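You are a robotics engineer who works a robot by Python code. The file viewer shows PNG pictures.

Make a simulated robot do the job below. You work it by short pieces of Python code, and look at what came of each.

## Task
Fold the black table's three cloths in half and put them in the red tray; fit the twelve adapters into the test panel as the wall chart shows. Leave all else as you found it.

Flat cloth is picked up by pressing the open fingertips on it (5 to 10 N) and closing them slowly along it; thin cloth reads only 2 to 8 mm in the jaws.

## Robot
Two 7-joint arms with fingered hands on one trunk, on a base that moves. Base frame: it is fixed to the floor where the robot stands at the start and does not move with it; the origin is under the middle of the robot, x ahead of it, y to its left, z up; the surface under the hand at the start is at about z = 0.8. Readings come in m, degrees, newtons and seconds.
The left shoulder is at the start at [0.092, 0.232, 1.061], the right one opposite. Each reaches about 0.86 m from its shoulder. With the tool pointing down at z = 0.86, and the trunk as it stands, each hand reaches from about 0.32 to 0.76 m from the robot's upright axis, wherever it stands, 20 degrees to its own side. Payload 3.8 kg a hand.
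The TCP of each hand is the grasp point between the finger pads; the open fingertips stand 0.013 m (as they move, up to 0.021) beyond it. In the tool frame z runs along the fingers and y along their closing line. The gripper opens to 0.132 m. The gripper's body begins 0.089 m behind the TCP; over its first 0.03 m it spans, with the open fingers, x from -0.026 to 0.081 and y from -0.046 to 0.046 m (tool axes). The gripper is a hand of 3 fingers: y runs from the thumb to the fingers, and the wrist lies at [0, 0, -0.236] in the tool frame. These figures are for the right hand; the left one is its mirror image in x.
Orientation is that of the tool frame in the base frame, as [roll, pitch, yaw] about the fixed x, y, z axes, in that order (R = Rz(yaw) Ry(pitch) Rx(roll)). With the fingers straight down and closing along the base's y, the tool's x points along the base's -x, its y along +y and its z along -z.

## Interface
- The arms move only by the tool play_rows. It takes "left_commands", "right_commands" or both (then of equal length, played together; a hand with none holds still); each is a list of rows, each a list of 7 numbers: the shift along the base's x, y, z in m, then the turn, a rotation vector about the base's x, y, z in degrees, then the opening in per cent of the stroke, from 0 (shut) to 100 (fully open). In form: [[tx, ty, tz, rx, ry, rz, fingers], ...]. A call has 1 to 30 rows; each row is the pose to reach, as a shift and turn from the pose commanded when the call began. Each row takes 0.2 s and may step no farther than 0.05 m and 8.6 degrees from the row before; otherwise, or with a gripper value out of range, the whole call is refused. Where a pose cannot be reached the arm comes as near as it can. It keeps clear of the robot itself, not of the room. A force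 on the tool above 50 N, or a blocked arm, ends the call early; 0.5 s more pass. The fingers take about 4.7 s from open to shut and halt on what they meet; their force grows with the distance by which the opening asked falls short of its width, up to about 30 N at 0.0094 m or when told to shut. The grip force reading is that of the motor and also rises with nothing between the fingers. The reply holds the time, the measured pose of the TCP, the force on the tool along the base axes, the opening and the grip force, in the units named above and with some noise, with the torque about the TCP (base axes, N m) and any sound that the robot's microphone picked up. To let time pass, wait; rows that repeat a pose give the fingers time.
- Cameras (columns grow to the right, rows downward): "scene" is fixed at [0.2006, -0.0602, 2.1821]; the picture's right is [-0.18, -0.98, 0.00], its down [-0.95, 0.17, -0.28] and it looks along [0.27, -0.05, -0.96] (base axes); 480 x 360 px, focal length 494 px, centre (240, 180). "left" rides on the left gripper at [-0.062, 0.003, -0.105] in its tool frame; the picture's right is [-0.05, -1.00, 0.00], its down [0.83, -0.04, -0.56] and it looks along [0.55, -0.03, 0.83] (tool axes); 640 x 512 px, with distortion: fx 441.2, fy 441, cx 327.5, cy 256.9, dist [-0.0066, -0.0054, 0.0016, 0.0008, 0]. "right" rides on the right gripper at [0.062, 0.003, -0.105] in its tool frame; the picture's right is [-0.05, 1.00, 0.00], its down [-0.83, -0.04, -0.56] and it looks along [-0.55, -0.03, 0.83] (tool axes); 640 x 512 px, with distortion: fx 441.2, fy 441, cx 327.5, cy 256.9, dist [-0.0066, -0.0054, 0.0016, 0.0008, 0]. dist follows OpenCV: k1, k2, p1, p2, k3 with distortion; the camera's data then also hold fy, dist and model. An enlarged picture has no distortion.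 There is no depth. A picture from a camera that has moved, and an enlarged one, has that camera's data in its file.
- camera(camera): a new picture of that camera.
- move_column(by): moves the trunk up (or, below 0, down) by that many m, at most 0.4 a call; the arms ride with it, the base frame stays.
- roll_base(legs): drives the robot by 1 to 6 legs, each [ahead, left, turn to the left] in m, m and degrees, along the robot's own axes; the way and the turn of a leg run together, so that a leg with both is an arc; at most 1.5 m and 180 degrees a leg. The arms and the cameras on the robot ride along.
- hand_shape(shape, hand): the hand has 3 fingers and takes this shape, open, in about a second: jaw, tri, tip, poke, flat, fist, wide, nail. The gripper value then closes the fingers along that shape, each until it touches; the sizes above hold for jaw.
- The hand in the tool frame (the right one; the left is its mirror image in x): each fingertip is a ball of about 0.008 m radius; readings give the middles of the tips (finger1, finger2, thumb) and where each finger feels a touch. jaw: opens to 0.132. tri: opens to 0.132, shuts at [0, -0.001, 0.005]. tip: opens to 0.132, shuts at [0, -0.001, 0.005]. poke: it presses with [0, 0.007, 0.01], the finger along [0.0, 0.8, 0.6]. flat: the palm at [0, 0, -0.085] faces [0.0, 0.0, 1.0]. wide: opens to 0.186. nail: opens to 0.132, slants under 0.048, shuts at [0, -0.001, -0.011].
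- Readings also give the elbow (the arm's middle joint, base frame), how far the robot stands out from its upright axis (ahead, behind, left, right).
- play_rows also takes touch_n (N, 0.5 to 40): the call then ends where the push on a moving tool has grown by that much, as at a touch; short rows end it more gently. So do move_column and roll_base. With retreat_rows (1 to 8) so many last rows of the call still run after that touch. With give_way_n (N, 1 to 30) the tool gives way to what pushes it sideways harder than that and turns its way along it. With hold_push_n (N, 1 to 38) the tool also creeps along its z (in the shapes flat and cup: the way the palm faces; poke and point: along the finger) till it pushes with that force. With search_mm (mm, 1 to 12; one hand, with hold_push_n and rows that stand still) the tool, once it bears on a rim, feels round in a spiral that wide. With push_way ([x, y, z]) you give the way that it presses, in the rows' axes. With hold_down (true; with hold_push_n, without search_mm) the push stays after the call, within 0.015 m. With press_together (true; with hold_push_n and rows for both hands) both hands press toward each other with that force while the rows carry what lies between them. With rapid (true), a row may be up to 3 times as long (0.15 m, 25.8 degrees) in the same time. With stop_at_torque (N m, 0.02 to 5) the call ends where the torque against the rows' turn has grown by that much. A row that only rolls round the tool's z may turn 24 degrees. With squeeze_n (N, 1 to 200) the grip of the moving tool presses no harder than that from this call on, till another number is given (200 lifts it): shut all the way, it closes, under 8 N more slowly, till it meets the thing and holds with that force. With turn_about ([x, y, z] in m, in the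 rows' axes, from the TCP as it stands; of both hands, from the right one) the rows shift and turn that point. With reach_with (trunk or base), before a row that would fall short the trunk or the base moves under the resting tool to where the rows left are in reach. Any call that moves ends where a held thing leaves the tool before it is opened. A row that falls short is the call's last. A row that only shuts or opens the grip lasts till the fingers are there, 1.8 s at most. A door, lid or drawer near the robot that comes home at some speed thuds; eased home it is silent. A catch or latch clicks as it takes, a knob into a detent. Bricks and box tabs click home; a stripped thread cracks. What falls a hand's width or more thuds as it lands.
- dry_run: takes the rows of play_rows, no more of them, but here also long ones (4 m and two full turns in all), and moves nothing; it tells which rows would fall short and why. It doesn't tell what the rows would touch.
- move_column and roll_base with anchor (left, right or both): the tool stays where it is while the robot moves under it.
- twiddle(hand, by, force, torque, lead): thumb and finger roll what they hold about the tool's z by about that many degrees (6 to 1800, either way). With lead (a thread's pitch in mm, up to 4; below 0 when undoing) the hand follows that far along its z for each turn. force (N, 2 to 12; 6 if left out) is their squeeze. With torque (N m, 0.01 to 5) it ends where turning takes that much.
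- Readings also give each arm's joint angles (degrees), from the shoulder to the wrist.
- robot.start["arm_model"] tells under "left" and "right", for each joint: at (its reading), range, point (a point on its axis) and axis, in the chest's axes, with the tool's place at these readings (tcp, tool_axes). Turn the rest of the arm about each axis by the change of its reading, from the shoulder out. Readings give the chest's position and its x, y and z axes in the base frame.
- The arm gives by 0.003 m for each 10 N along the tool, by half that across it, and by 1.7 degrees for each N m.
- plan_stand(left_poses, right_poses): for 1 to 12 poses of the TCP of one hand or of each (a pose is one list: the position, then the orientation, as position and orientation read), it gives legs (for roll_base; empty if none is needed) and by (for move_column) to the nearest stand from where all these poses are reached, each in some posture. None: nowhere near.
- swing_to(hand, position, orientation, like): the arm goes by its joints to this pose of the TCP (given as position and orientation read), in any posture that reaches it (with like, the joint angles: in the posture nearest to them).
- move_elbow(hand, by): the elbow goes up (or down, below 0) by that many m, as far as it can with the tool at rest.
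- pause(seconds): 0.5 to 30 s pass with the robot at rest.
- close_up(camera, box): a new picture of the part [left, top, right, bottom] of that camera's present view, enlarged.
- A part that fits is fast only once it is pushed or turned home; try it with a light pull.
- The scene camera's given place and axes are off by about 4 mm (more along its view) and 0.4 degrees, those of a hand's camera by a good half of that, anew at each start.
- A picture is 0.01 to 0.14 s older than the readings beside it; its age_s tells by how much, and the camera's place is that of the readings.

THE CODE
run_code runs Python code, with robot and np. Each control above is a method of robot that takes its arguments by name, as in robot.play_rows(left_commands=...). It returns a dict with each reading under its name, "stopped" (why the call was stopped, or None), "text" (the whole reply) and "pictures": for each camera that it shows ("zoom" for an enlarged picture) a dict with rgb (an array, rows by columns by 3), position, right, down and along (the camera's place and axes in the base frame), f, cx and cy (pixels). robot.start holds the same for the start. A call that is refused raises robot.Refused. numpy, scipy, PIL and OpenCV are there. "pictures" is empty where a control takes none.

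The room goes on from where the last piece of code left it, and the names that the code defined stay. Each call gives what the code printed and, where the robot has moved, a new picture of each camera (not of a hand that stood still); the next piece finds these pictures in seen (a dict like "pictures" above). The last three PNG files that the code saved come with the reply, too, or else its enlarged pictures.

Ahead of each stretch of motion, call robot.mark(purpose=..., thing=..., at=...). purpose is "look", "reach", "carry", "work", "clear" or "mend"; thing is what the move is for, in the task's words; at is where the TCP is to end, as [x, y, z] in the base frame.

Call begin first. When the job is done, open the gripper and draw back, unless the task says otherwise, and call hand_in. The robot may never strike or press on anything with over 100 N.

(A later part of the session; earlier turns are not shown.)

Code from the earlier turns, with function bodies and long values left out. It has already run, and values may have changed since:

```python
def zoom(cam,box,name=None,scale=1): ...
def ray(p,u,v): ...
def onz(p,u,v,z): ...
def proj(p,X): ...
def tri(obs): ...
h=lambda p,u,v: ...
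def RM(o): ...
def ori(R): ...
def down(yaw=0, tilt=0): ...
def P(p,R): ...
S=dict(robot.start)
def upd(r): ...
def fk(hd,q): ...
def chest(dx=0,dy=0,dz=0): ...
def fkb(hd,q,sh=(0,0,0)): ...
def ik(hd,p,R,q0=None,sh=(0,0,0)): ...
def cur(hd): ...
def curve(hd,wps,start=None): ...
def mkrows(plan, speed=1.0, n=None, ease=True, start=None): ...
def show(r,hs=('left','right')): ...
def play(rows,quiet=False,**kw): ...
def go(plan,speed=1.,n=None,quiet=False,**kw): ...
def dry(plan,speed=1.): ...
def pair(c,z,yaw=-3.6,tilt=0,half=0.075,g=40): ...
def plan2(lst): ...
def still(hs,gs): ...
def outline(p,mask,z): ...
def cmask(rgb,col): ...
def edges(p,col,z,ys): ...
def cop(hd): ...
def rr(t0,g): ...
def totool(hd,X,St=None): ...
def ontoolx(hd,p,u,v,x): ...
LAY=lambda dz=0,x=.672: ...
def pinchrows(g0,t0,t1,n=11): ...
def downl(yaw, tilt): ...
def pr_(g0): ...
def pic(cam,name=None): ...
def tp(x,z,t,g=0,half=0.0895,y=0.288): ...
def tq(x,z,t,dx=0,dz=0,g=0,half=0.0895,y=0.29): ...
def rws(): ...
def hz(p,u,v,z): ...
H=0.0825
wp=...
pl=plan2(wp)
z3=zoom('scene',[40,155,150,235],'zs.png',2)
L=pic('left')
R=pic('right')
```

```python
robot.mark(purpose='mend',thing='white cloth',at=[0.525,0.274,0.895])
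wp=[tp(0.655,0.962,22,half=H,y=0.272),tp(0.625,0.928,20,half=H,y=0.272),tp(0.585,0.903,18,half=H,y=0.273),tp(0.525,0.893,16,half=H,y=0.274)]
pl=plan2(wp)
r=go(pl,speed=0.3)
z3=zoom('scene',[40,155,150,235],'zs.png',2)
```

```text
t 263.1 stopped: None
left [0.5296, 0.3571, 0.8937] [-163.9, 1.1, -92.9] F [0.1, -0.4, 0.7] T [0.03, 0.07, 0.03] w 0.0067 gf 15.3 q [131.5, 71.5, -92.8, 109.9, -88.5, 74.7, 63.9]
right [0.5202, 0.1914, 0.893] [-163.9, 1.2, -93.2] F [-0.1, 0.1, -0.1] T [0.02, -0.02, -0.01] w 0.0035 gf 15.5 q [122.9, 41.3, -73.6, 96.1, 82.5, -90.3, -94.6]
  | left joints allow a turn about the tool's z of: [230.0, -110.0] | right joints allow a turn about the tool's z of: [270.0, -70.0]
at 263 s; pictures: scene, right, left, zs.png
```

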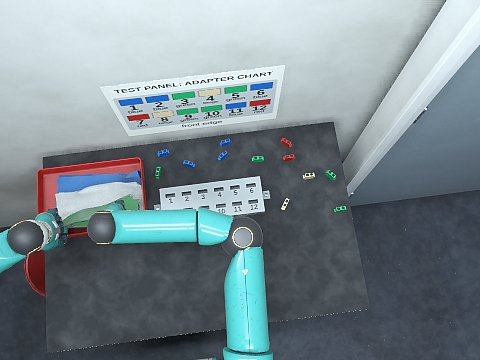

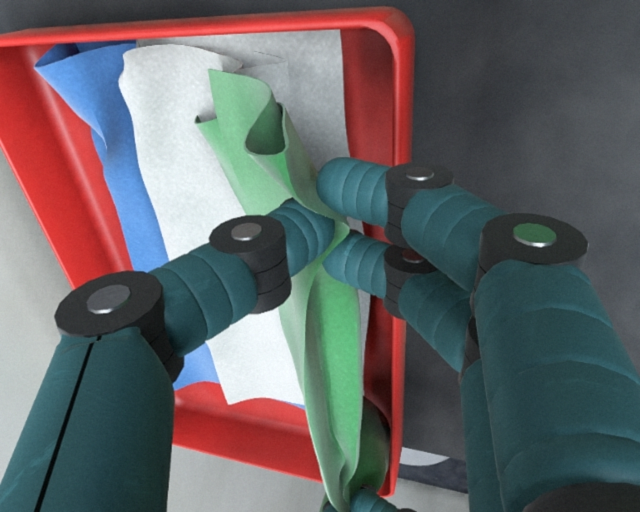

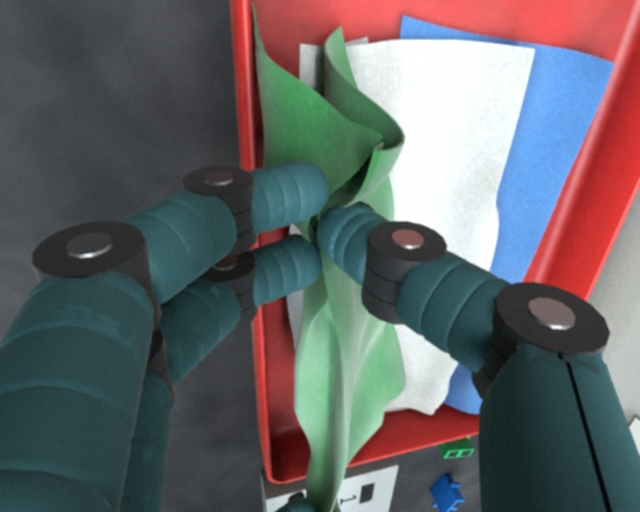

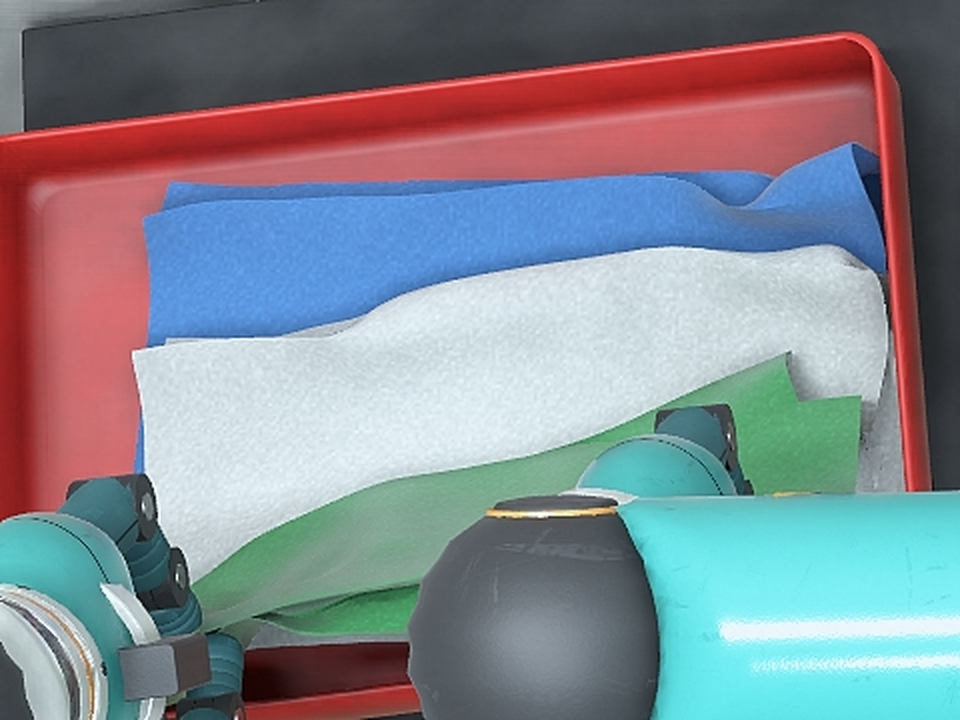

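```python
robot.mark(purpose='mend',thing='white cloth',at=[0.47,0.274,0.95])
wp=[tp(0.49,0.893,14,half=H,y=0.276),tp(0.465,0.91,12,half=H,y=0.277),tp(0.465,0.965,12,half=H,y=0.277)]
r=go(plan2(wp),speed=0.3)
z3=zoom('scene',[40,155,150,235],'zs.png',2)
```

```text
t 266.2 stopped: None
left [0.4693, 0.3589, 0.9653] [-168.2, 0.8, -93.3] F [0.2, -0.3, 0.6] T [0.04, 0.06, 0.02] w 0.0067 gf 15.4 q [140.0, 76.4, -88.9, 115.1, -76.2, 84.6, 64.1]
right [0.4607, 0.1949, 0.9657] [-168.1, 0.6, -93.3] F [-0.2, 0.2, -0.1] T [-0.01, -0.04, -0.02] w 0.0035 gf 15.7 q [129.7, 42.2, -68.0, 99.9, 94.4, -98.6, -89.6]
  | left joints allow a turn about the tool's z of: [230.0, -110.0] | right joints allow a turn about the tool's z of: [260.0, -80.0]
at 266 s; pictures: scene, right, left, zs.png
```

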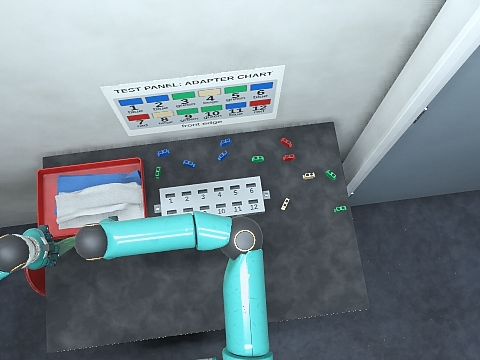

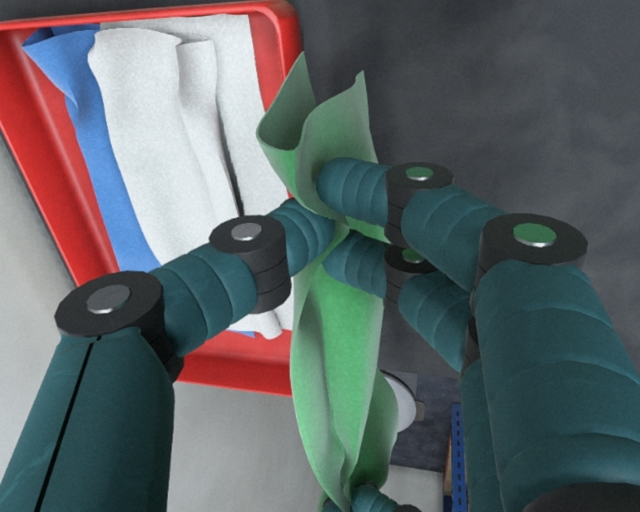

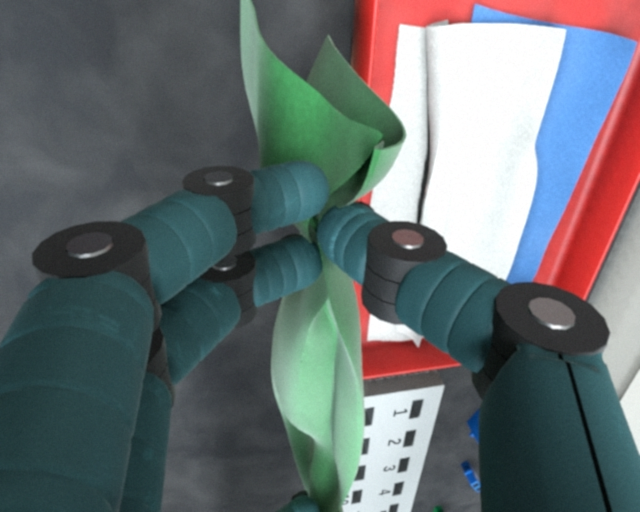

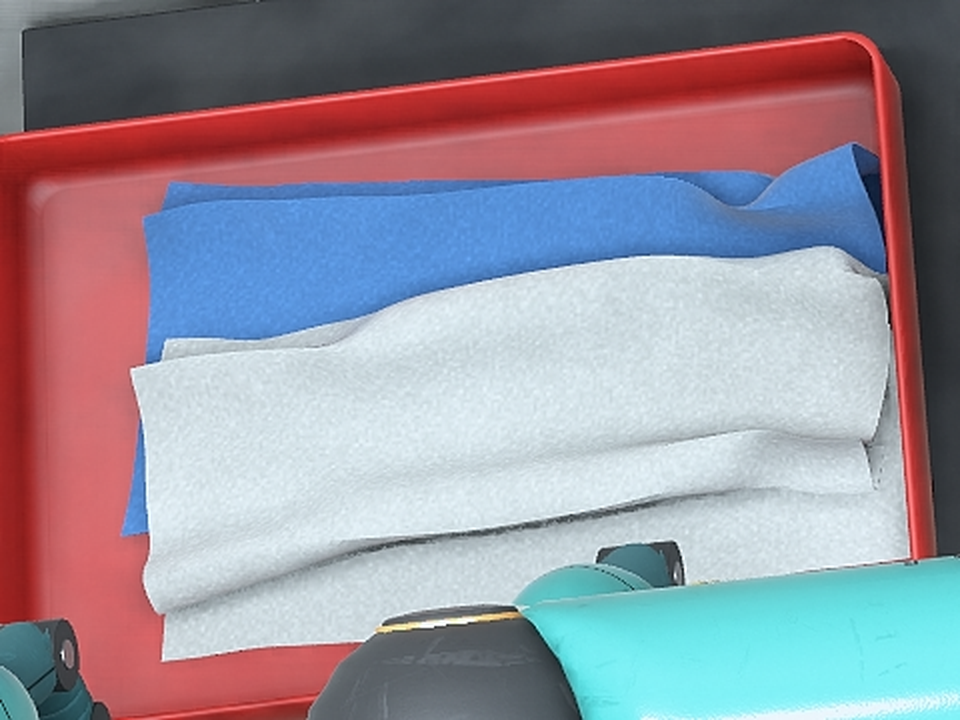

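```python
print('chart corner',tri([(L,338,378),(R,281,53)]))
print('table far edge R',onz(R,346,20,0.80).round(3),onz(R,346,65,0.80).round(3),'L',onz(L,299,20,0.80).round(3))
print('far rim R outer',onz(R,408,20,0.84).round(3),onz(R,407,95,0.84).round(3),'inner',onz(R,416,50,0.84).round(3))
print('far rim L outer',onz(L,222,10,0.84).round(3),onz(L,243,160,0.84).round(3),'inner',onz(L,212,10,0.84).round(3))
L2=pic('left');R2=pic('right')
print('near-left at 26',[onz(R,391,404,z).round(3) for z in (0.85,0.87,0.89)])
print('near-left now',tri([(L2,243,-8),(R2,378,370)]))
print('near-right now',onz(R2,363,70,0.845).round(3),'far-right',onz(R2,304,52,0.865).round(3),'far-left',onz(L2,329,35,0.865).round(3))
wp=[tp(0.53,0.985,20,half=H,y=0.276),tp(0.64,0.99,35,half=H,y=0.274),tp(0.715,0.975,45,half=H,y=0.272)]
print(dry(plan2(wp)))
```

```text
chart corner (array([0.7584, 0.1599, 0.8749]), [0.0017084259346218569, 0.0017084259346217953])
table far edge R [0.76  0.156 0.8  ] [0.762 0.181 0.8  ] L [0.767 0.388 0.8  ]
far rim R outer [0.71  0.154 0.84 ] [0.711 0.188 0.84 ] inner [0.706 0.167 0.84 ]
far rim L outer [0.711 0.399 0.84 ] [0.713 0.325 0.84 ] inner [0.707 0.399 0.84 ]
near-left at 26 [array([0.724, 0.428, 0.85 ]), array([0.716, 0.401, 0.87 ]), array([0.708, 0.373, 0.89 ])]
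near-left now (array([0.4651, 0.4091, 0.8239]), [0.007781794593553971, 0.007781794593554109])
near-right now [0.467 0.177 0.845] far-right [0.489 0.164 0.865] far-left [0.49  0.395 0.865]
8 every row is in reach
left fingertips at the last pose, as now bent (base frame): [[0.718, 0.367, 0.968], [0.717, 0.343, 0.967], [0.726, 0.354, 0.978]]
right fingertips at the last pose, as now bent (base frame): [[0.708, 0.178, 0.967], [0.709, 0.202, 0.968], [0.715, 0.189, 0.978]]
None
at 267 s; pictures: scene
```

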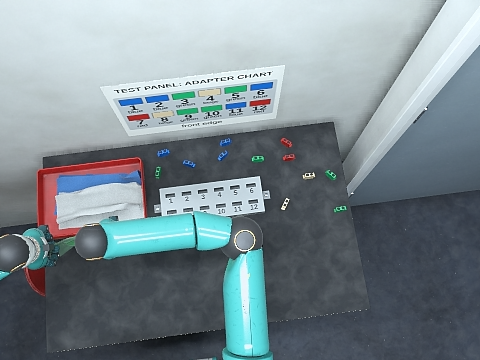

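```python
robot.mark(purpose='carry',thing='green cloth',at=[0.722,0.276,0.945])
wp=[pair((0.53,0.277),0.985,yaw=-3,tilt=19,half=H,g=0),pair((0.65,0.277),0.99,yaw=-2,tilt=32,half=H,g=0),pair((0.718,0.277),0.975,yaw=-1,tilt=38,half=H,g=0),pair((0.724,0.277),0.942,yaw=-1,tilt=38,half=H,g=0)]
r=go(plan2(wp),speed=0.5)
z3=zoom('scene',[40,135,150,215],'zs.png',2)
```

```text
t 270.2 stopped: None
left [0.7258, 0.3595, 0.9415] [-141.9, 0.4, -91.0] F [0.0, -0.9, 0.5] T [0.03, 0.12, 0.08] w 0.0067 gf 14.8 q [129.3, 58.7, -92.7, 77.8, -102.1, 60.0, 53.0]
right [0.722, 0.1945, 0.9421] [-141.8, 0.4, -90.7] F [-0.5, 0.4, 0.0] T [0.03, -0.05, 0.01] w 0.0035 gf 14.7 q [126.2, 30.6, -77.2, 59.5, 65.1, -73.6, -118.6]
  | left joints allow a turn about the tool's z of: [220.0, -120.0] | right joints allow a turn about the tool's z of: [340.0, -50.0]
at 270 s; pictures: scene, right, left, zs.png
```

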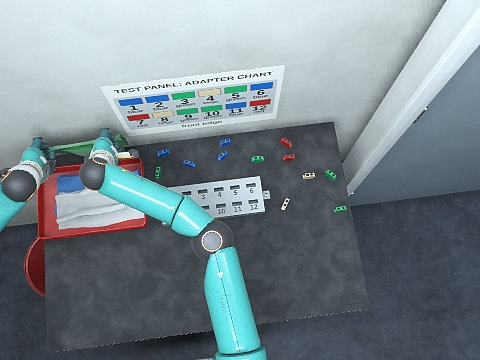

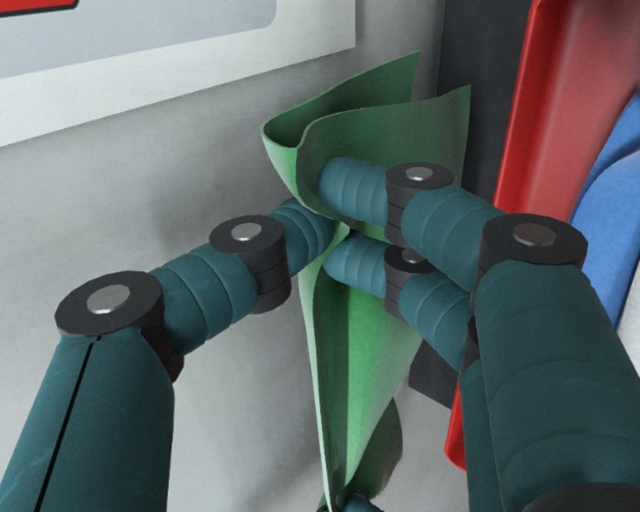

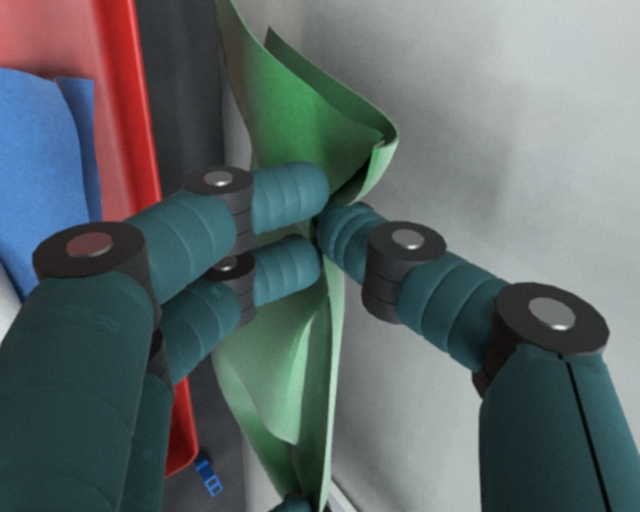

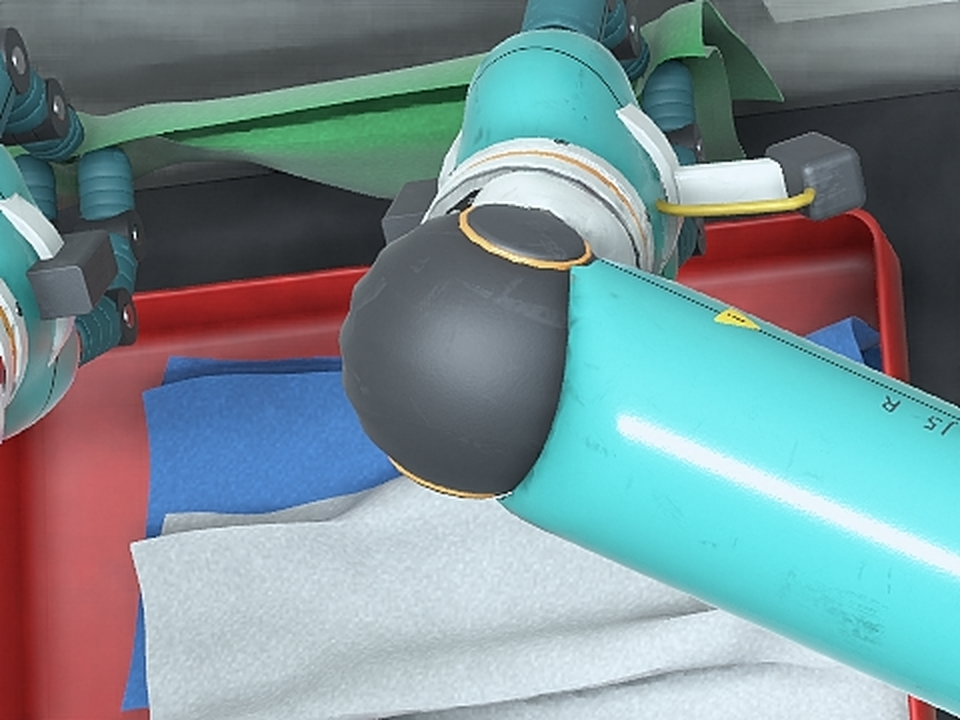

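```python
robot.mark(purpose='carry',thing='green cloth',at=[0.595,0.279,0.858])
wp=[pair((0.698,0.277),0.915,yaw=-1.5,tilt=36,half=H,g=0),pair((0.66,0.278),0.888,yaw=-2,tilt=32,half=H,g=0),pair((0.622,0.279),0.868,yaw=-3,tilt=27,half=H,g=0),pair((0.595,0.279),0.858,yaw=-3.3,tilt=24,half=H,g=0)]
r=go(plan2(wp),speed=0.3)
z3=zoom('scene',[40,155,150,235],'zs.png',2)
```

```text
t 274.0 stopped: None
left [0.5997, 0.3616, 0.8579] [-155.9, 1.3, -92.8] F [0.2, -0.3, 0.7] T [0.02, 0.1, 0.04] w 0.0067 gf 15.4 q [126.6, 67.5, -95.0, 101.6, -99.3, 65.9, 62.6]
right [0.59, 0.1967, 0.8574] [-156.3, 1.4, -93.1] F [-0.2, 0.2, 0.0] T [-0.01, -0.03, -0.01] w 0.0035 gf 15.0 q [119.9, 37.5, -76.8, 86.5, 71.4, -83.4, -99.7]
  | left joints allow a turn about the tool's z of: [230.0, -110.0] | right joints allow a turn about the tool's z of: [300.0, -70.0]
at 274 s; pictures: scene, right, left, zs.png
```

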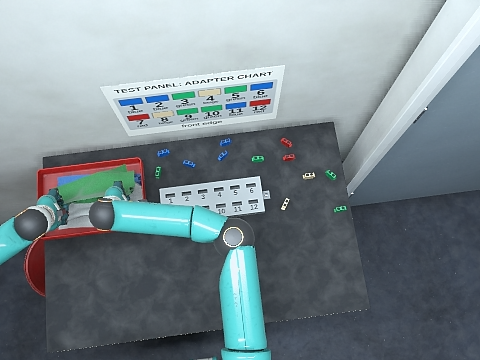

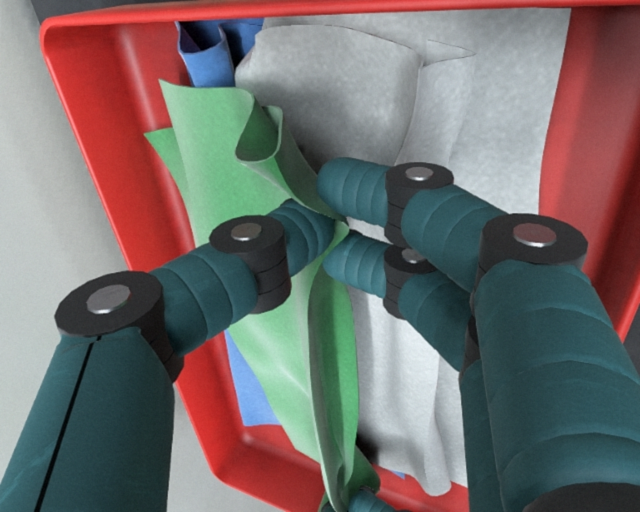

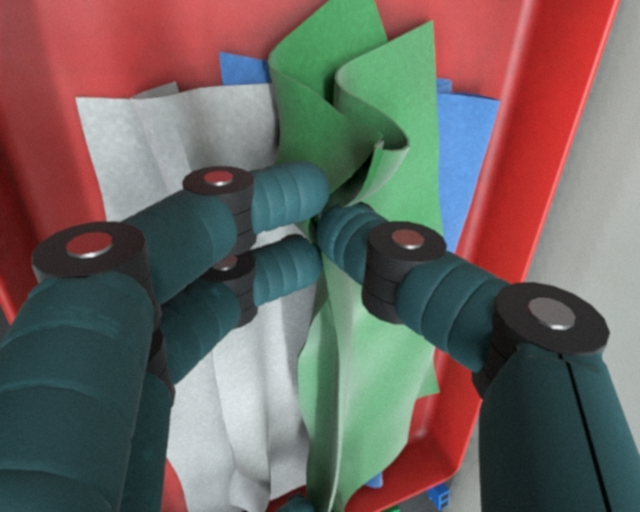

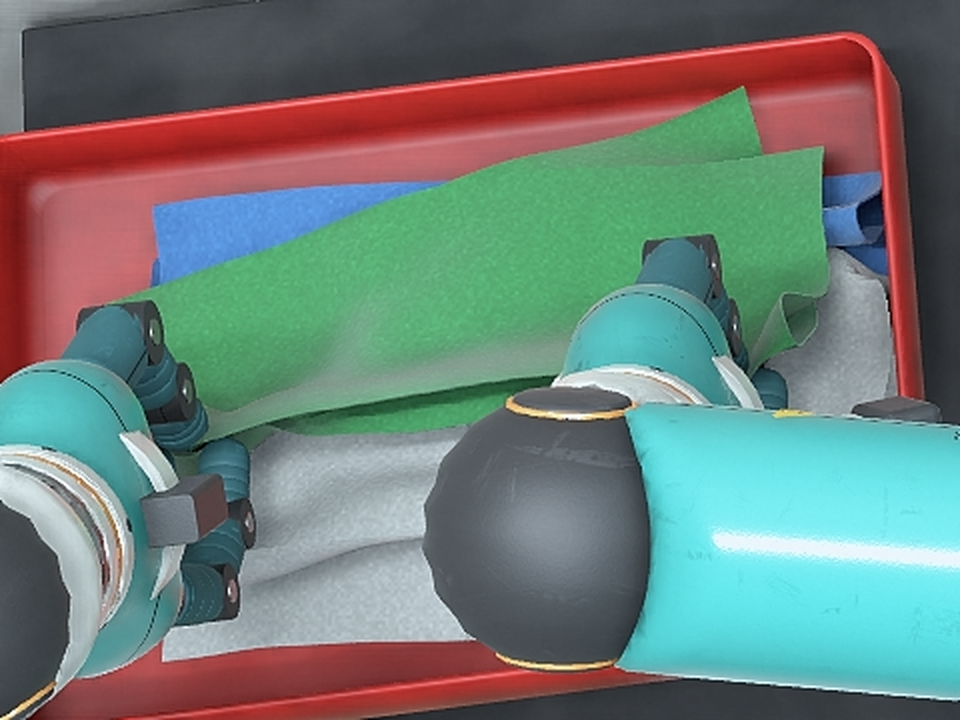

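```python
robot.mark(purpose='carry',thing='green cloth',at=[0.573,0.279,0.843])
wp=[pair((0.582,0.279),0.851,yaw=0,tilt=21,half=H,g=0),pair((0.572,0.279),0.843,yaw=3.5,tilt=18,half=H,g=0)]
r=go(plan2(wp),speed=0.2)
z3=zoom('scene',[40,155,150,235],'zs.png',2)
```

```text
t 276.0 stopped: None
left [0.5672, 0.3607, 0.8436] [-162.2, -1.2, -87.0] F [0.4, -0.3, 0.8] T [0.04, 0.1, 0.03] w 0.0067 gf 14.9 q [125.5, 68.2, -94.2, 103.8, -94.3, 68.6, 68.1]
right [0.5776, 0.1969, 0.8438] [-161.7, -1.0, -86.6] F [-0.2, 0.1, 0.1] T [0.0, -0.04, -0.01] w 0.0035 gf 15.4 q [119.0, 36.7, -76.4, 84.3, 75.9, -84.3, -108.8]
  | left joints allow a turn about the tool's z of: [240.0, -100.0] | right joints allow a turn about the tool's z of: [300.0, -60.0]
at 276 s; pictures: scene, right, left, zs.png
```

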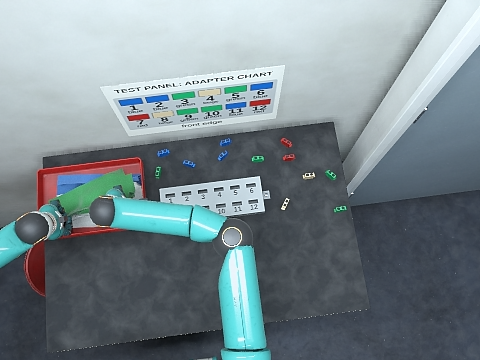

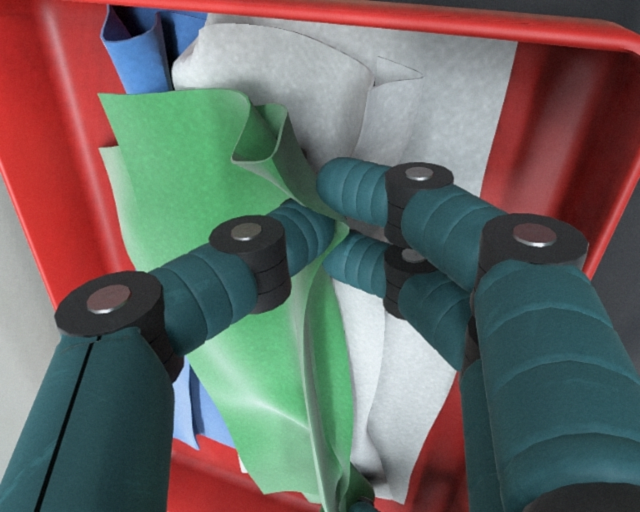

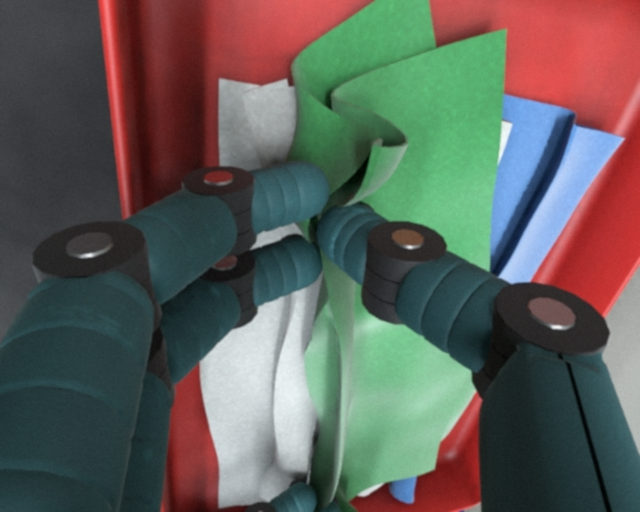

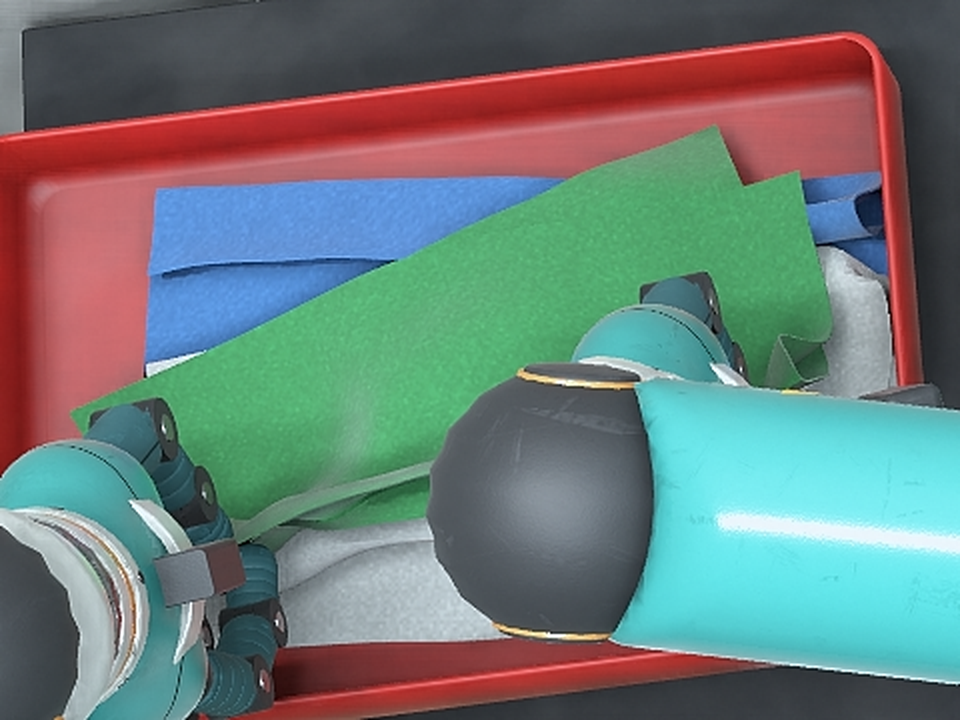

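```python
robot.mark(purpose='clear',thing='green cloth',at=[0.57,0.279,0.848])
rows=[[0,0,0,0,0,0,6],[0,0,0.001,0,0,0,12],[0,0,0.003,0,0,0,17],[0,0,0.004,0,0,0,20]]
r=play({'left_commands':rows,'right_commands':rows})
z3=zoom('scene',[40,155,150,235],'zs.png',2)
```

```text
t 277.7 stopped: None
left [0.5672, 0.361, 0.8471] [-162.2, -1.1, -87.0] F [0.0, -0.3, 0.6] T [0.04, 0.06, 0.03] w 0.0258 gf 0.0 q [125.8, 68.4, -94.0, 103.8, -94.1, 69.0, 67.9]
right [0.5775, 0.1969, 0.8472] [-161.7, -1.0, -86.6] F [-0.2, 0.1, 0.0] T [0.0, -0.02, -0.02] w 0.0248 gf 0.0 q [119.3, 36.7, -76.2, 84.3, 76.1, -84.6, -108.9]
  | left joints allow a turn about the tool's z of: [240.0, -100.0] | right joints allow a turn about the tool's z of: [300.0, -60.0]
at 278 s; pictures: scene, right, left, zs.png
```

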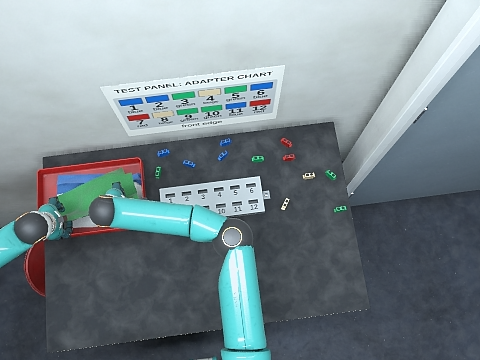

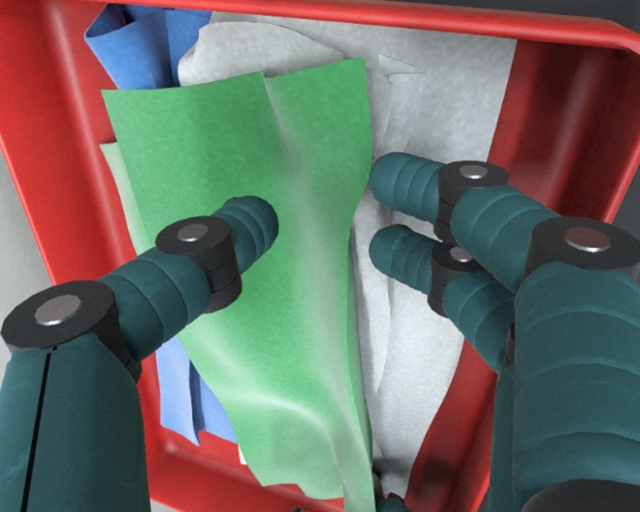

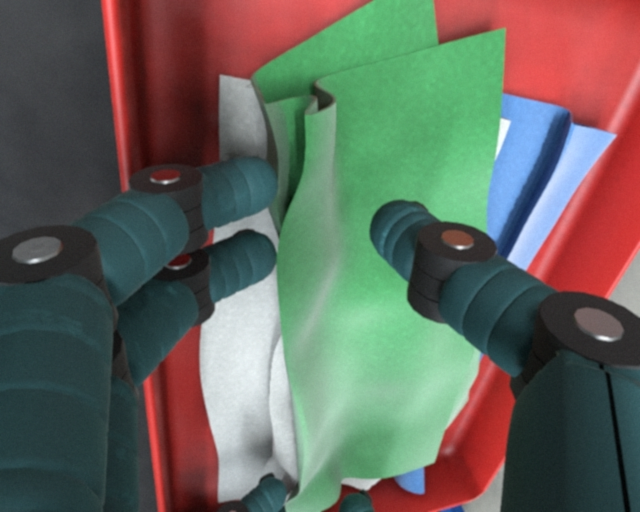

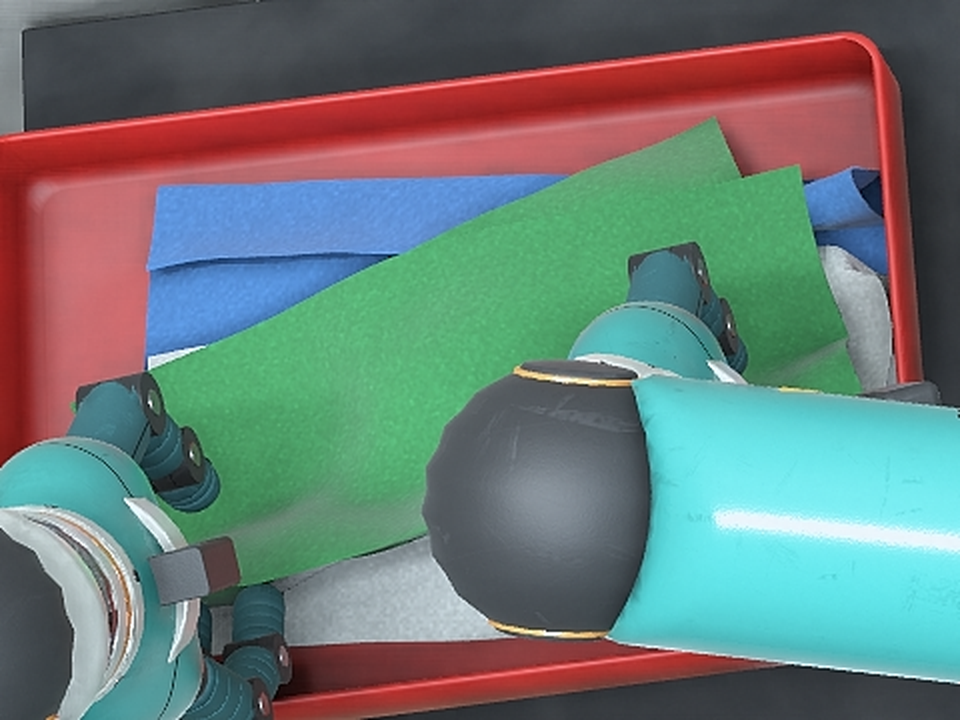

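```python
robot.mark(purpose='clear',thing='green cloth',at=[0.52,0.279,0.95])
wp=[pair((0.567,0.279),0.868,yaw=3.5,tilt=17,half=H,g=20),pair((0.555,0.279),0.905,yaw=2,tilt=15,half=H+0.005,g=20),pair((0.51,0.275),0.95,yaw=0,tilt=12,half=H+0.02,g=20)]
r=go(plan2(wp),speed=0.5)
z3=zoom('scene',[40,155,150,235],'zs.png',2)
```

```text
t 279.7 stopped: None
left [0.5094, 0.3774, 0.9497] [-167.7, 0.0, -90.0] F [0.2, -0.1, 0.9] T [0.01, 0.08, 0.02] w 0.026 gf 0.1 q [135.6, 75.7, -88.8, 108.2, -79.3, 83.2, 60.9]
right [0.5092, 0.1723, 0.9503] [-168.1, 0.1, -89.8] F [-0.1, 0.2, -0.1] T [-0.02, -0.01, -0.02] w 0.0249 gf 0.0 q [126.4, 44.0, -68.5, 93.7, 90.9, -97.1, -102.2]
  | left joints allow a turn about the tool's z of: [230.0, -110.0] | right joints allow a turn about the tool's z of: [270.0, -70.0]
at 280 s; pictures: scene, right, left, zs.png
```

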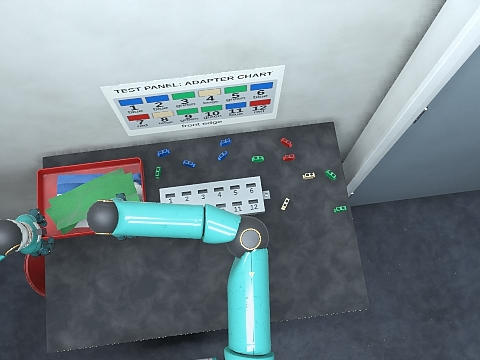

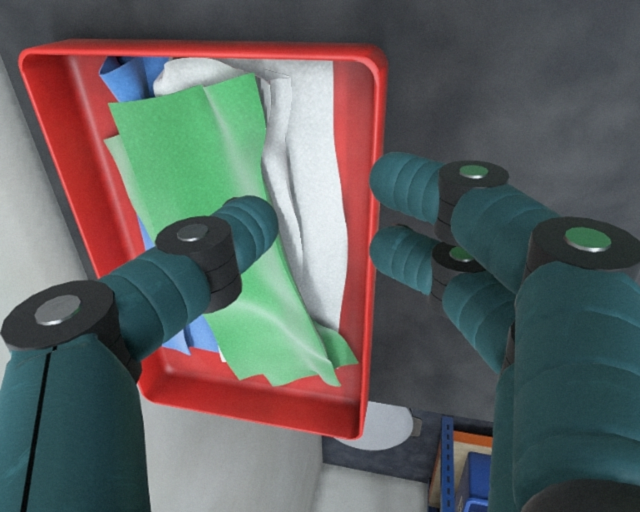

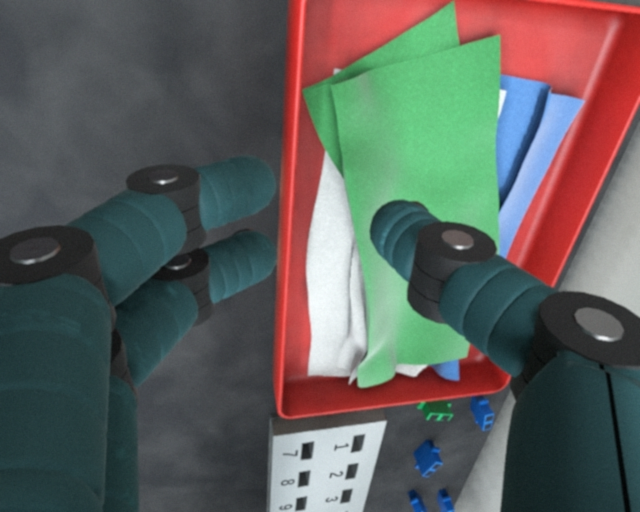

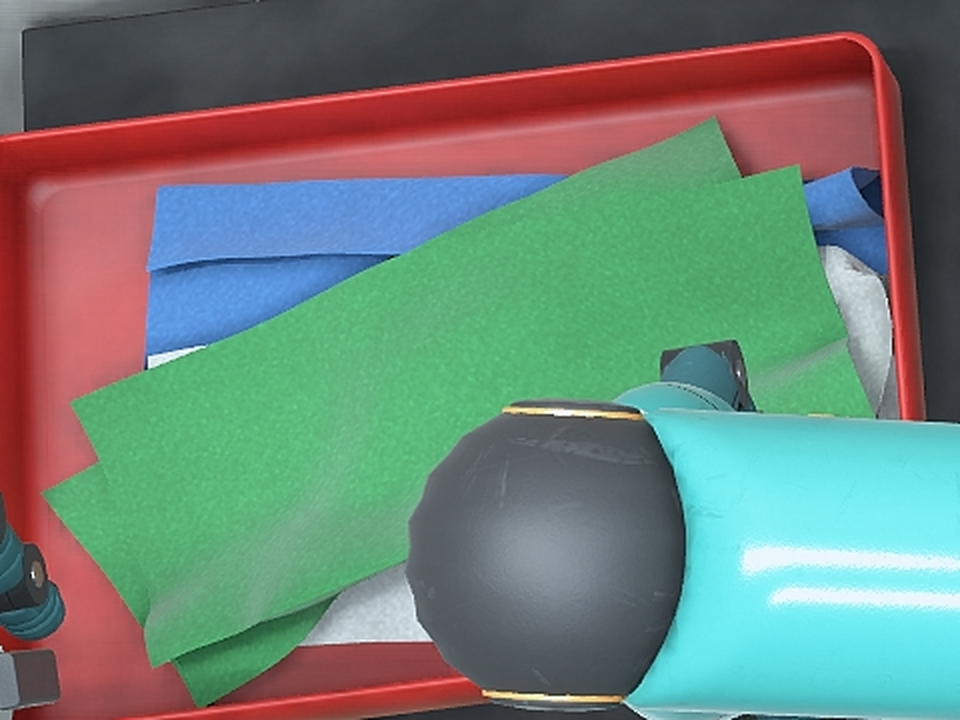

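```python
c1=zoom('scene',[95,60,295,140],'c1.png',2)
a1=zoom('scene',[145,130,245,180],'a1.png',2)
a2=zoom('scene',[245,130,355,220],'a2.png',2)
```

```text
at 280 s; pictures: c1.png, a1.png, a2.png
```

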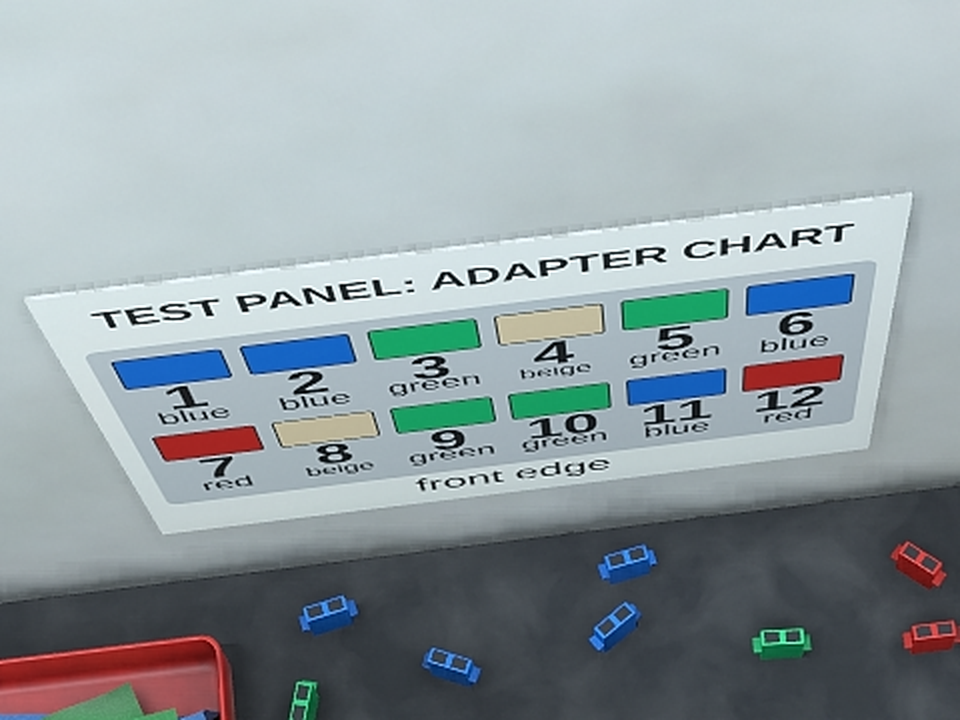

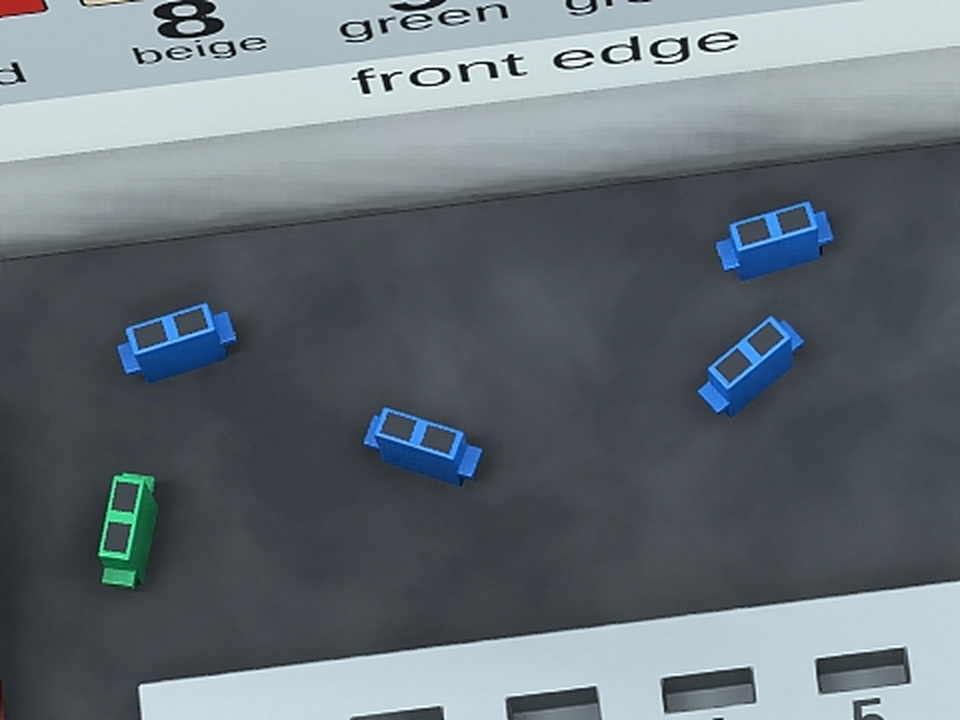

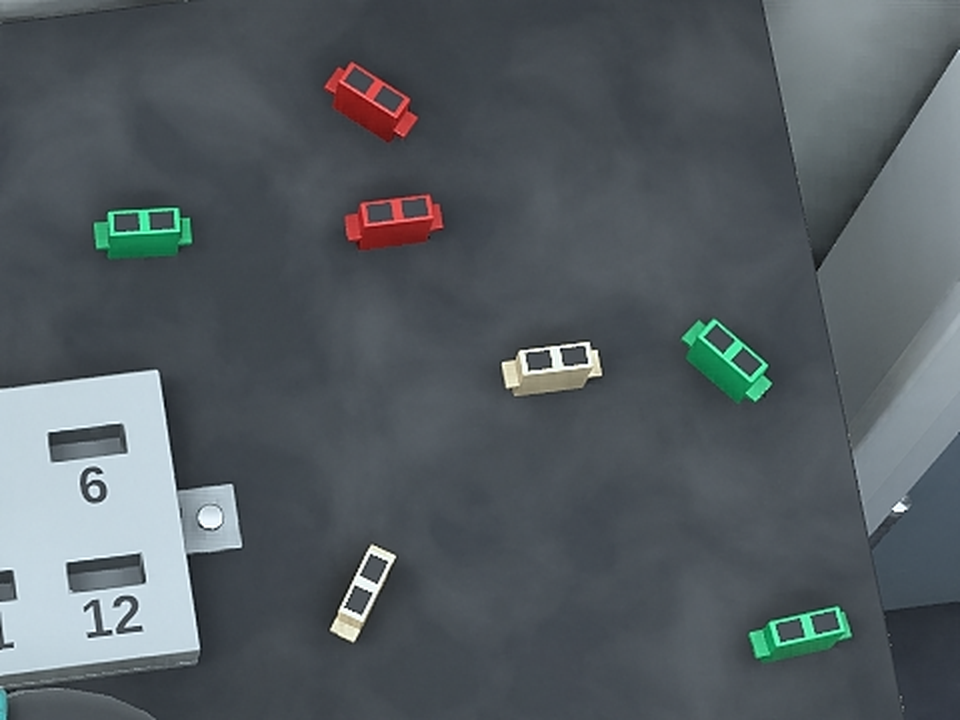

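```python
b1=zoom('left',[390,385,510,512],'b1.png')
b2=zoom('left',[265,412,395,512],'b2.png')
```

```text
at 280 s; pictures: b1.png, b2.png
```

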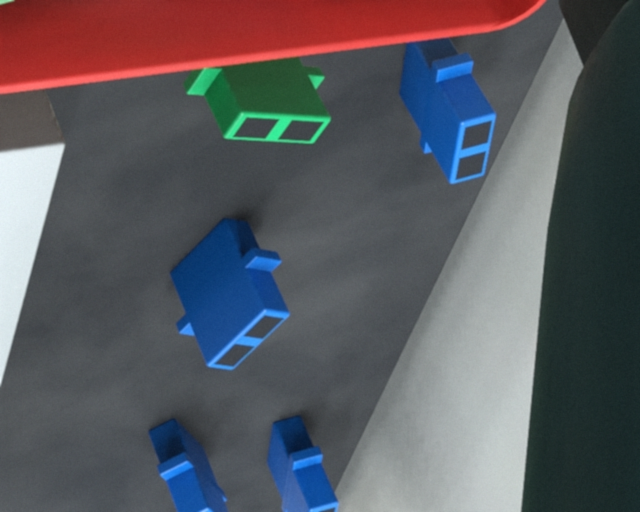

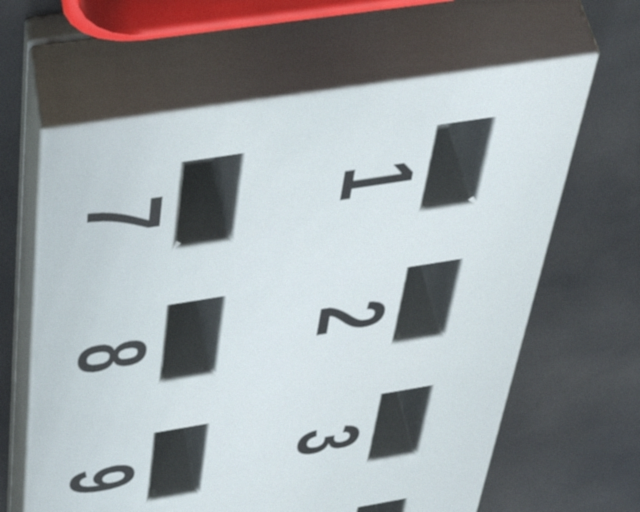

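```python
import cv2
from scipy import ndimage as ndi
ZT=0.8256
def windows(p,approx,rad):
    # two dark windows on the top face near pixel approx
    im=p['rgb'].astype(float);u0,v0=approx
    y0,y1,x0,x1=max(0,int(v0-rad)),int(v0+rad),max(0,int(u0-rad)),int(u0+rad)
    c=im[y0:y1,x0:x1];mx=c.max(2);mn=c.min(2)
    body=((mx-mn)>40)|(mn>140)
    holes=ndi.binary_fill_holes(body)&~body
    lab,n=ndi.label(holes);ar=ndi.sum(holes,lab,range(1,n+1));k=np.argsort(ar)[::-1][:2]+1
    return [(x0+ndi.center_of_mass(lab==i)[1],y0+ndi.center_of_mass(lab==i)[0],ar[i-1]) for i in k]
AD={}
for nm,uv in dict(b1=(163,152),b2=(189,164),b3=(225,142),b4=(223,155),g1=(158,172),g2=(257,159),g3=(331,175),g4=(340,209),r1=(286,143),r2=(289,157),e1=(308,175),e2=(285,204)).items():
    p=zoom('scene',[uv[0]-24,uv[1]-18,uv[0]+24,uv[1]+18])
    w=windows(p,(p['rgb'].shape[1]/2,p['rgb'].shape[0]/2),85)
    P=[onz(p,a[0],a[1],ZT)+[0.004,-0.005,0] for a in w];c=(P[0]+P[1])/2;d=P[0]-P[1]
    yaw=(np.degrees(np.arctan2(d[1],d[0]))-90+90)%180-90
    AD[nm]=(c,yaw);print(nm,c.round(4),'yaw from y-axis',round(yaw,1),'sep',round(np.linalg.norm(d)*1000,1),[a[2] for a in w])
print('wall',[hz(a1,*uv,0.80) for uv in ((0,260),(480,200),(959,143))],hz(a2,185,2,0.80))
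print('tray rim',[hz(z3,*uv,0.84) for uv in ((888,55),(905,230),(922,400))])
print(S['text'][-400:])
```

```text
b1 [0.715  0.0717 0.8256] yaw from y-axis 8.7 sep 12.8 [np.float64(603.0), np.float64(602.0)]
b2 [0.6689 0.0027 0.8256] yaw from y-axis -28.4 sep 12.8 [np.float64(617.0), np.float64(614.0)]
b3 [ 0.7156 -0.1135  0.8256] yaw from y-axis 7.1 sep 12.8 [np.float64(585.0), np.float64(582.0)]
b4 [ 0.6768 -0.0995  0.8256] yaw from y-axis 31.3 sep 12.8 [np.float64(594.0), np.float64(587.0)]
g1 [0.6584 0.094  0.8256] yaw from y-axis 71.8 sep 12.8 [np.float64(657.0), np.float64(652.0)]
g2 [ 0.6485 -0.1973  0.8256] yaw from y-axis -6.7 sep 12.8 [np.float64(628.0), np.float64(627.0)]
g3 [ 0.5635 -0.396   0.8256] yaw from y-axis -53.7 sep 12.8 [np.float64(658.0), np.float64(658.0)]
g4 [ 0.4601 -0.3988  0.8256] yaw from y-axis 2.7 sep 12.8 [np.float64(709.0), np.float64(701.0)]
r1 [ 0.6835 -0.2894  0.8256] yaw from y-axis -44.7 sep 12.8 [np.float64(648.0), np.float64(647.0)]
r2 [ 0.6365 -0.2883  0.8256] yaw from y-axis -2.7 sep 12.8 [np.float64(668.0), np.float64(665.0)]
e1 [ 0.5717 -0.3331  0.8256] yaw from y-axis -2.6 sep 12.8 [np.float64(743.0), np.float64(741.0)]
e2 [ 0.5021 -0.2493  0.8256] yaw from y-axis 53.4 sep 12.8 [np.float64(773.0), np.float64(764.0)]
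wall [array([0.756, 0.123, 0.8  ]), array([ 0.75 , -0.026,  0.8  ]), array([ 0.742, -0.176,  0.8  ])] [ 0.739 -0.231  0.8  ]
tray rim [array([0.695, 0.133, 0.84 ]), array([0.635, 0.134, 0.84 ]), array([0.577, 0.136, 0.84 ])]
-0.1109, 1.1259]
left joints allow a turn about the tool's z of: [230.0, -110.0]
right joints allow a turn about the tool's z of: [270.0, -70.0]
trunk travel left (down, up): [-0.346, 0.136]
robot x, y, heading: [-0.0272, 0.1828, 0.1]
stands out: [0.59, 0.28, 0.51, 0.36]
chest position: [0.022, 0.1822, 1.0454]
chest axes: [[0.8715, 0.0019, -0.4905], [-0.0022, 1.0, 0.0001], [0.4905, 0.001, 0.8715]]
at 280 s; pictures: 405_zoom.png, 406_zoom.png, 407_zoom.png
```

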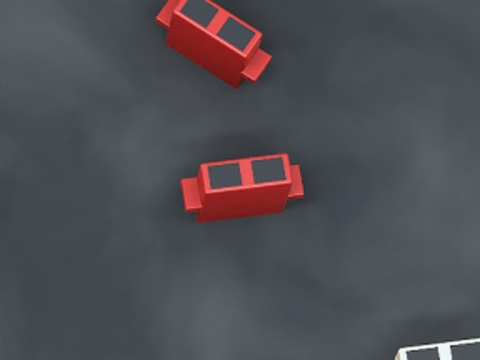

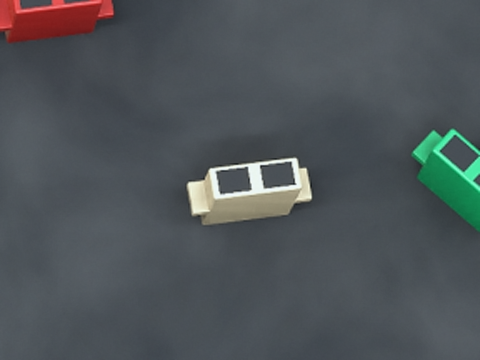

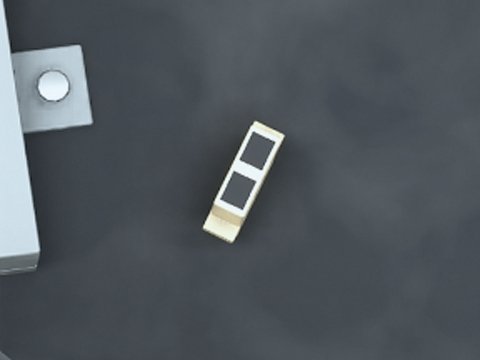

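```python
robot.mark(purpose='reach',thing='blue adapter',at=[0.669,0.003,0.87])
r=upd(robot.roll_base(legs=[[0.033,-0.075,0]]));show(r);print(S['robot x, y, heading'])
r=upd(robot.hand_shape(shape='tri',hand='right'));show(r,['right']);print(S['right_fingertips'])
print(robot.dry_run(right_commands=[[0,0,0,0,0,0,20]])['text'])
```

```text
t 281.4 stopped: None
left [0.5428, 0.3016, 0.9498] [-167.8, 0.0, -90.0] F [0.1, 0.1, 1.0] T [-0.03, 0.06, 0.01] w 0.026 gf 0.1 q [135.6, 75.7, -88.8, 108.1, -79.2, 83.2, 60.8]
right [0.543, 0.096, 0.9501] [-168.2, 0.1, -89.8] F [-0.1, 0.1, 0.1] T [-0.01, -0.03, -0.01] w 0.0249 gf 0.1 q [126.4, 43.9, -68.6, 93.5, 90.9, -97.1, -102.3]
[0.0058, 0.1068, 0.1]
t 282.3 stopped: None
right [0.5429, 0.0962, 0.9502] [-168.2, 0.1, -89.8] F [-0.3, 0.2, 0.1] T [-0.02, -0.04, -0.01] w 0.1308 gf 0.1 q [126.4, 43.9, -68.6, 93.5, 90.9, -97.1, -102.3]
[[0.0123, 0.0723, 0.0063], [-0.0116, 0.0718, 0.0055], [0.0001, -0.0736, 0.0058]]
every row is in reach
right fingertips at the last pose, as now bent (base frame): [[0.473, 0.084, 0.929], [0.473, 0.108, 0.929], [0.616, 0.097, 0.96]]
at 282 s; pictures: scene, right, left
```

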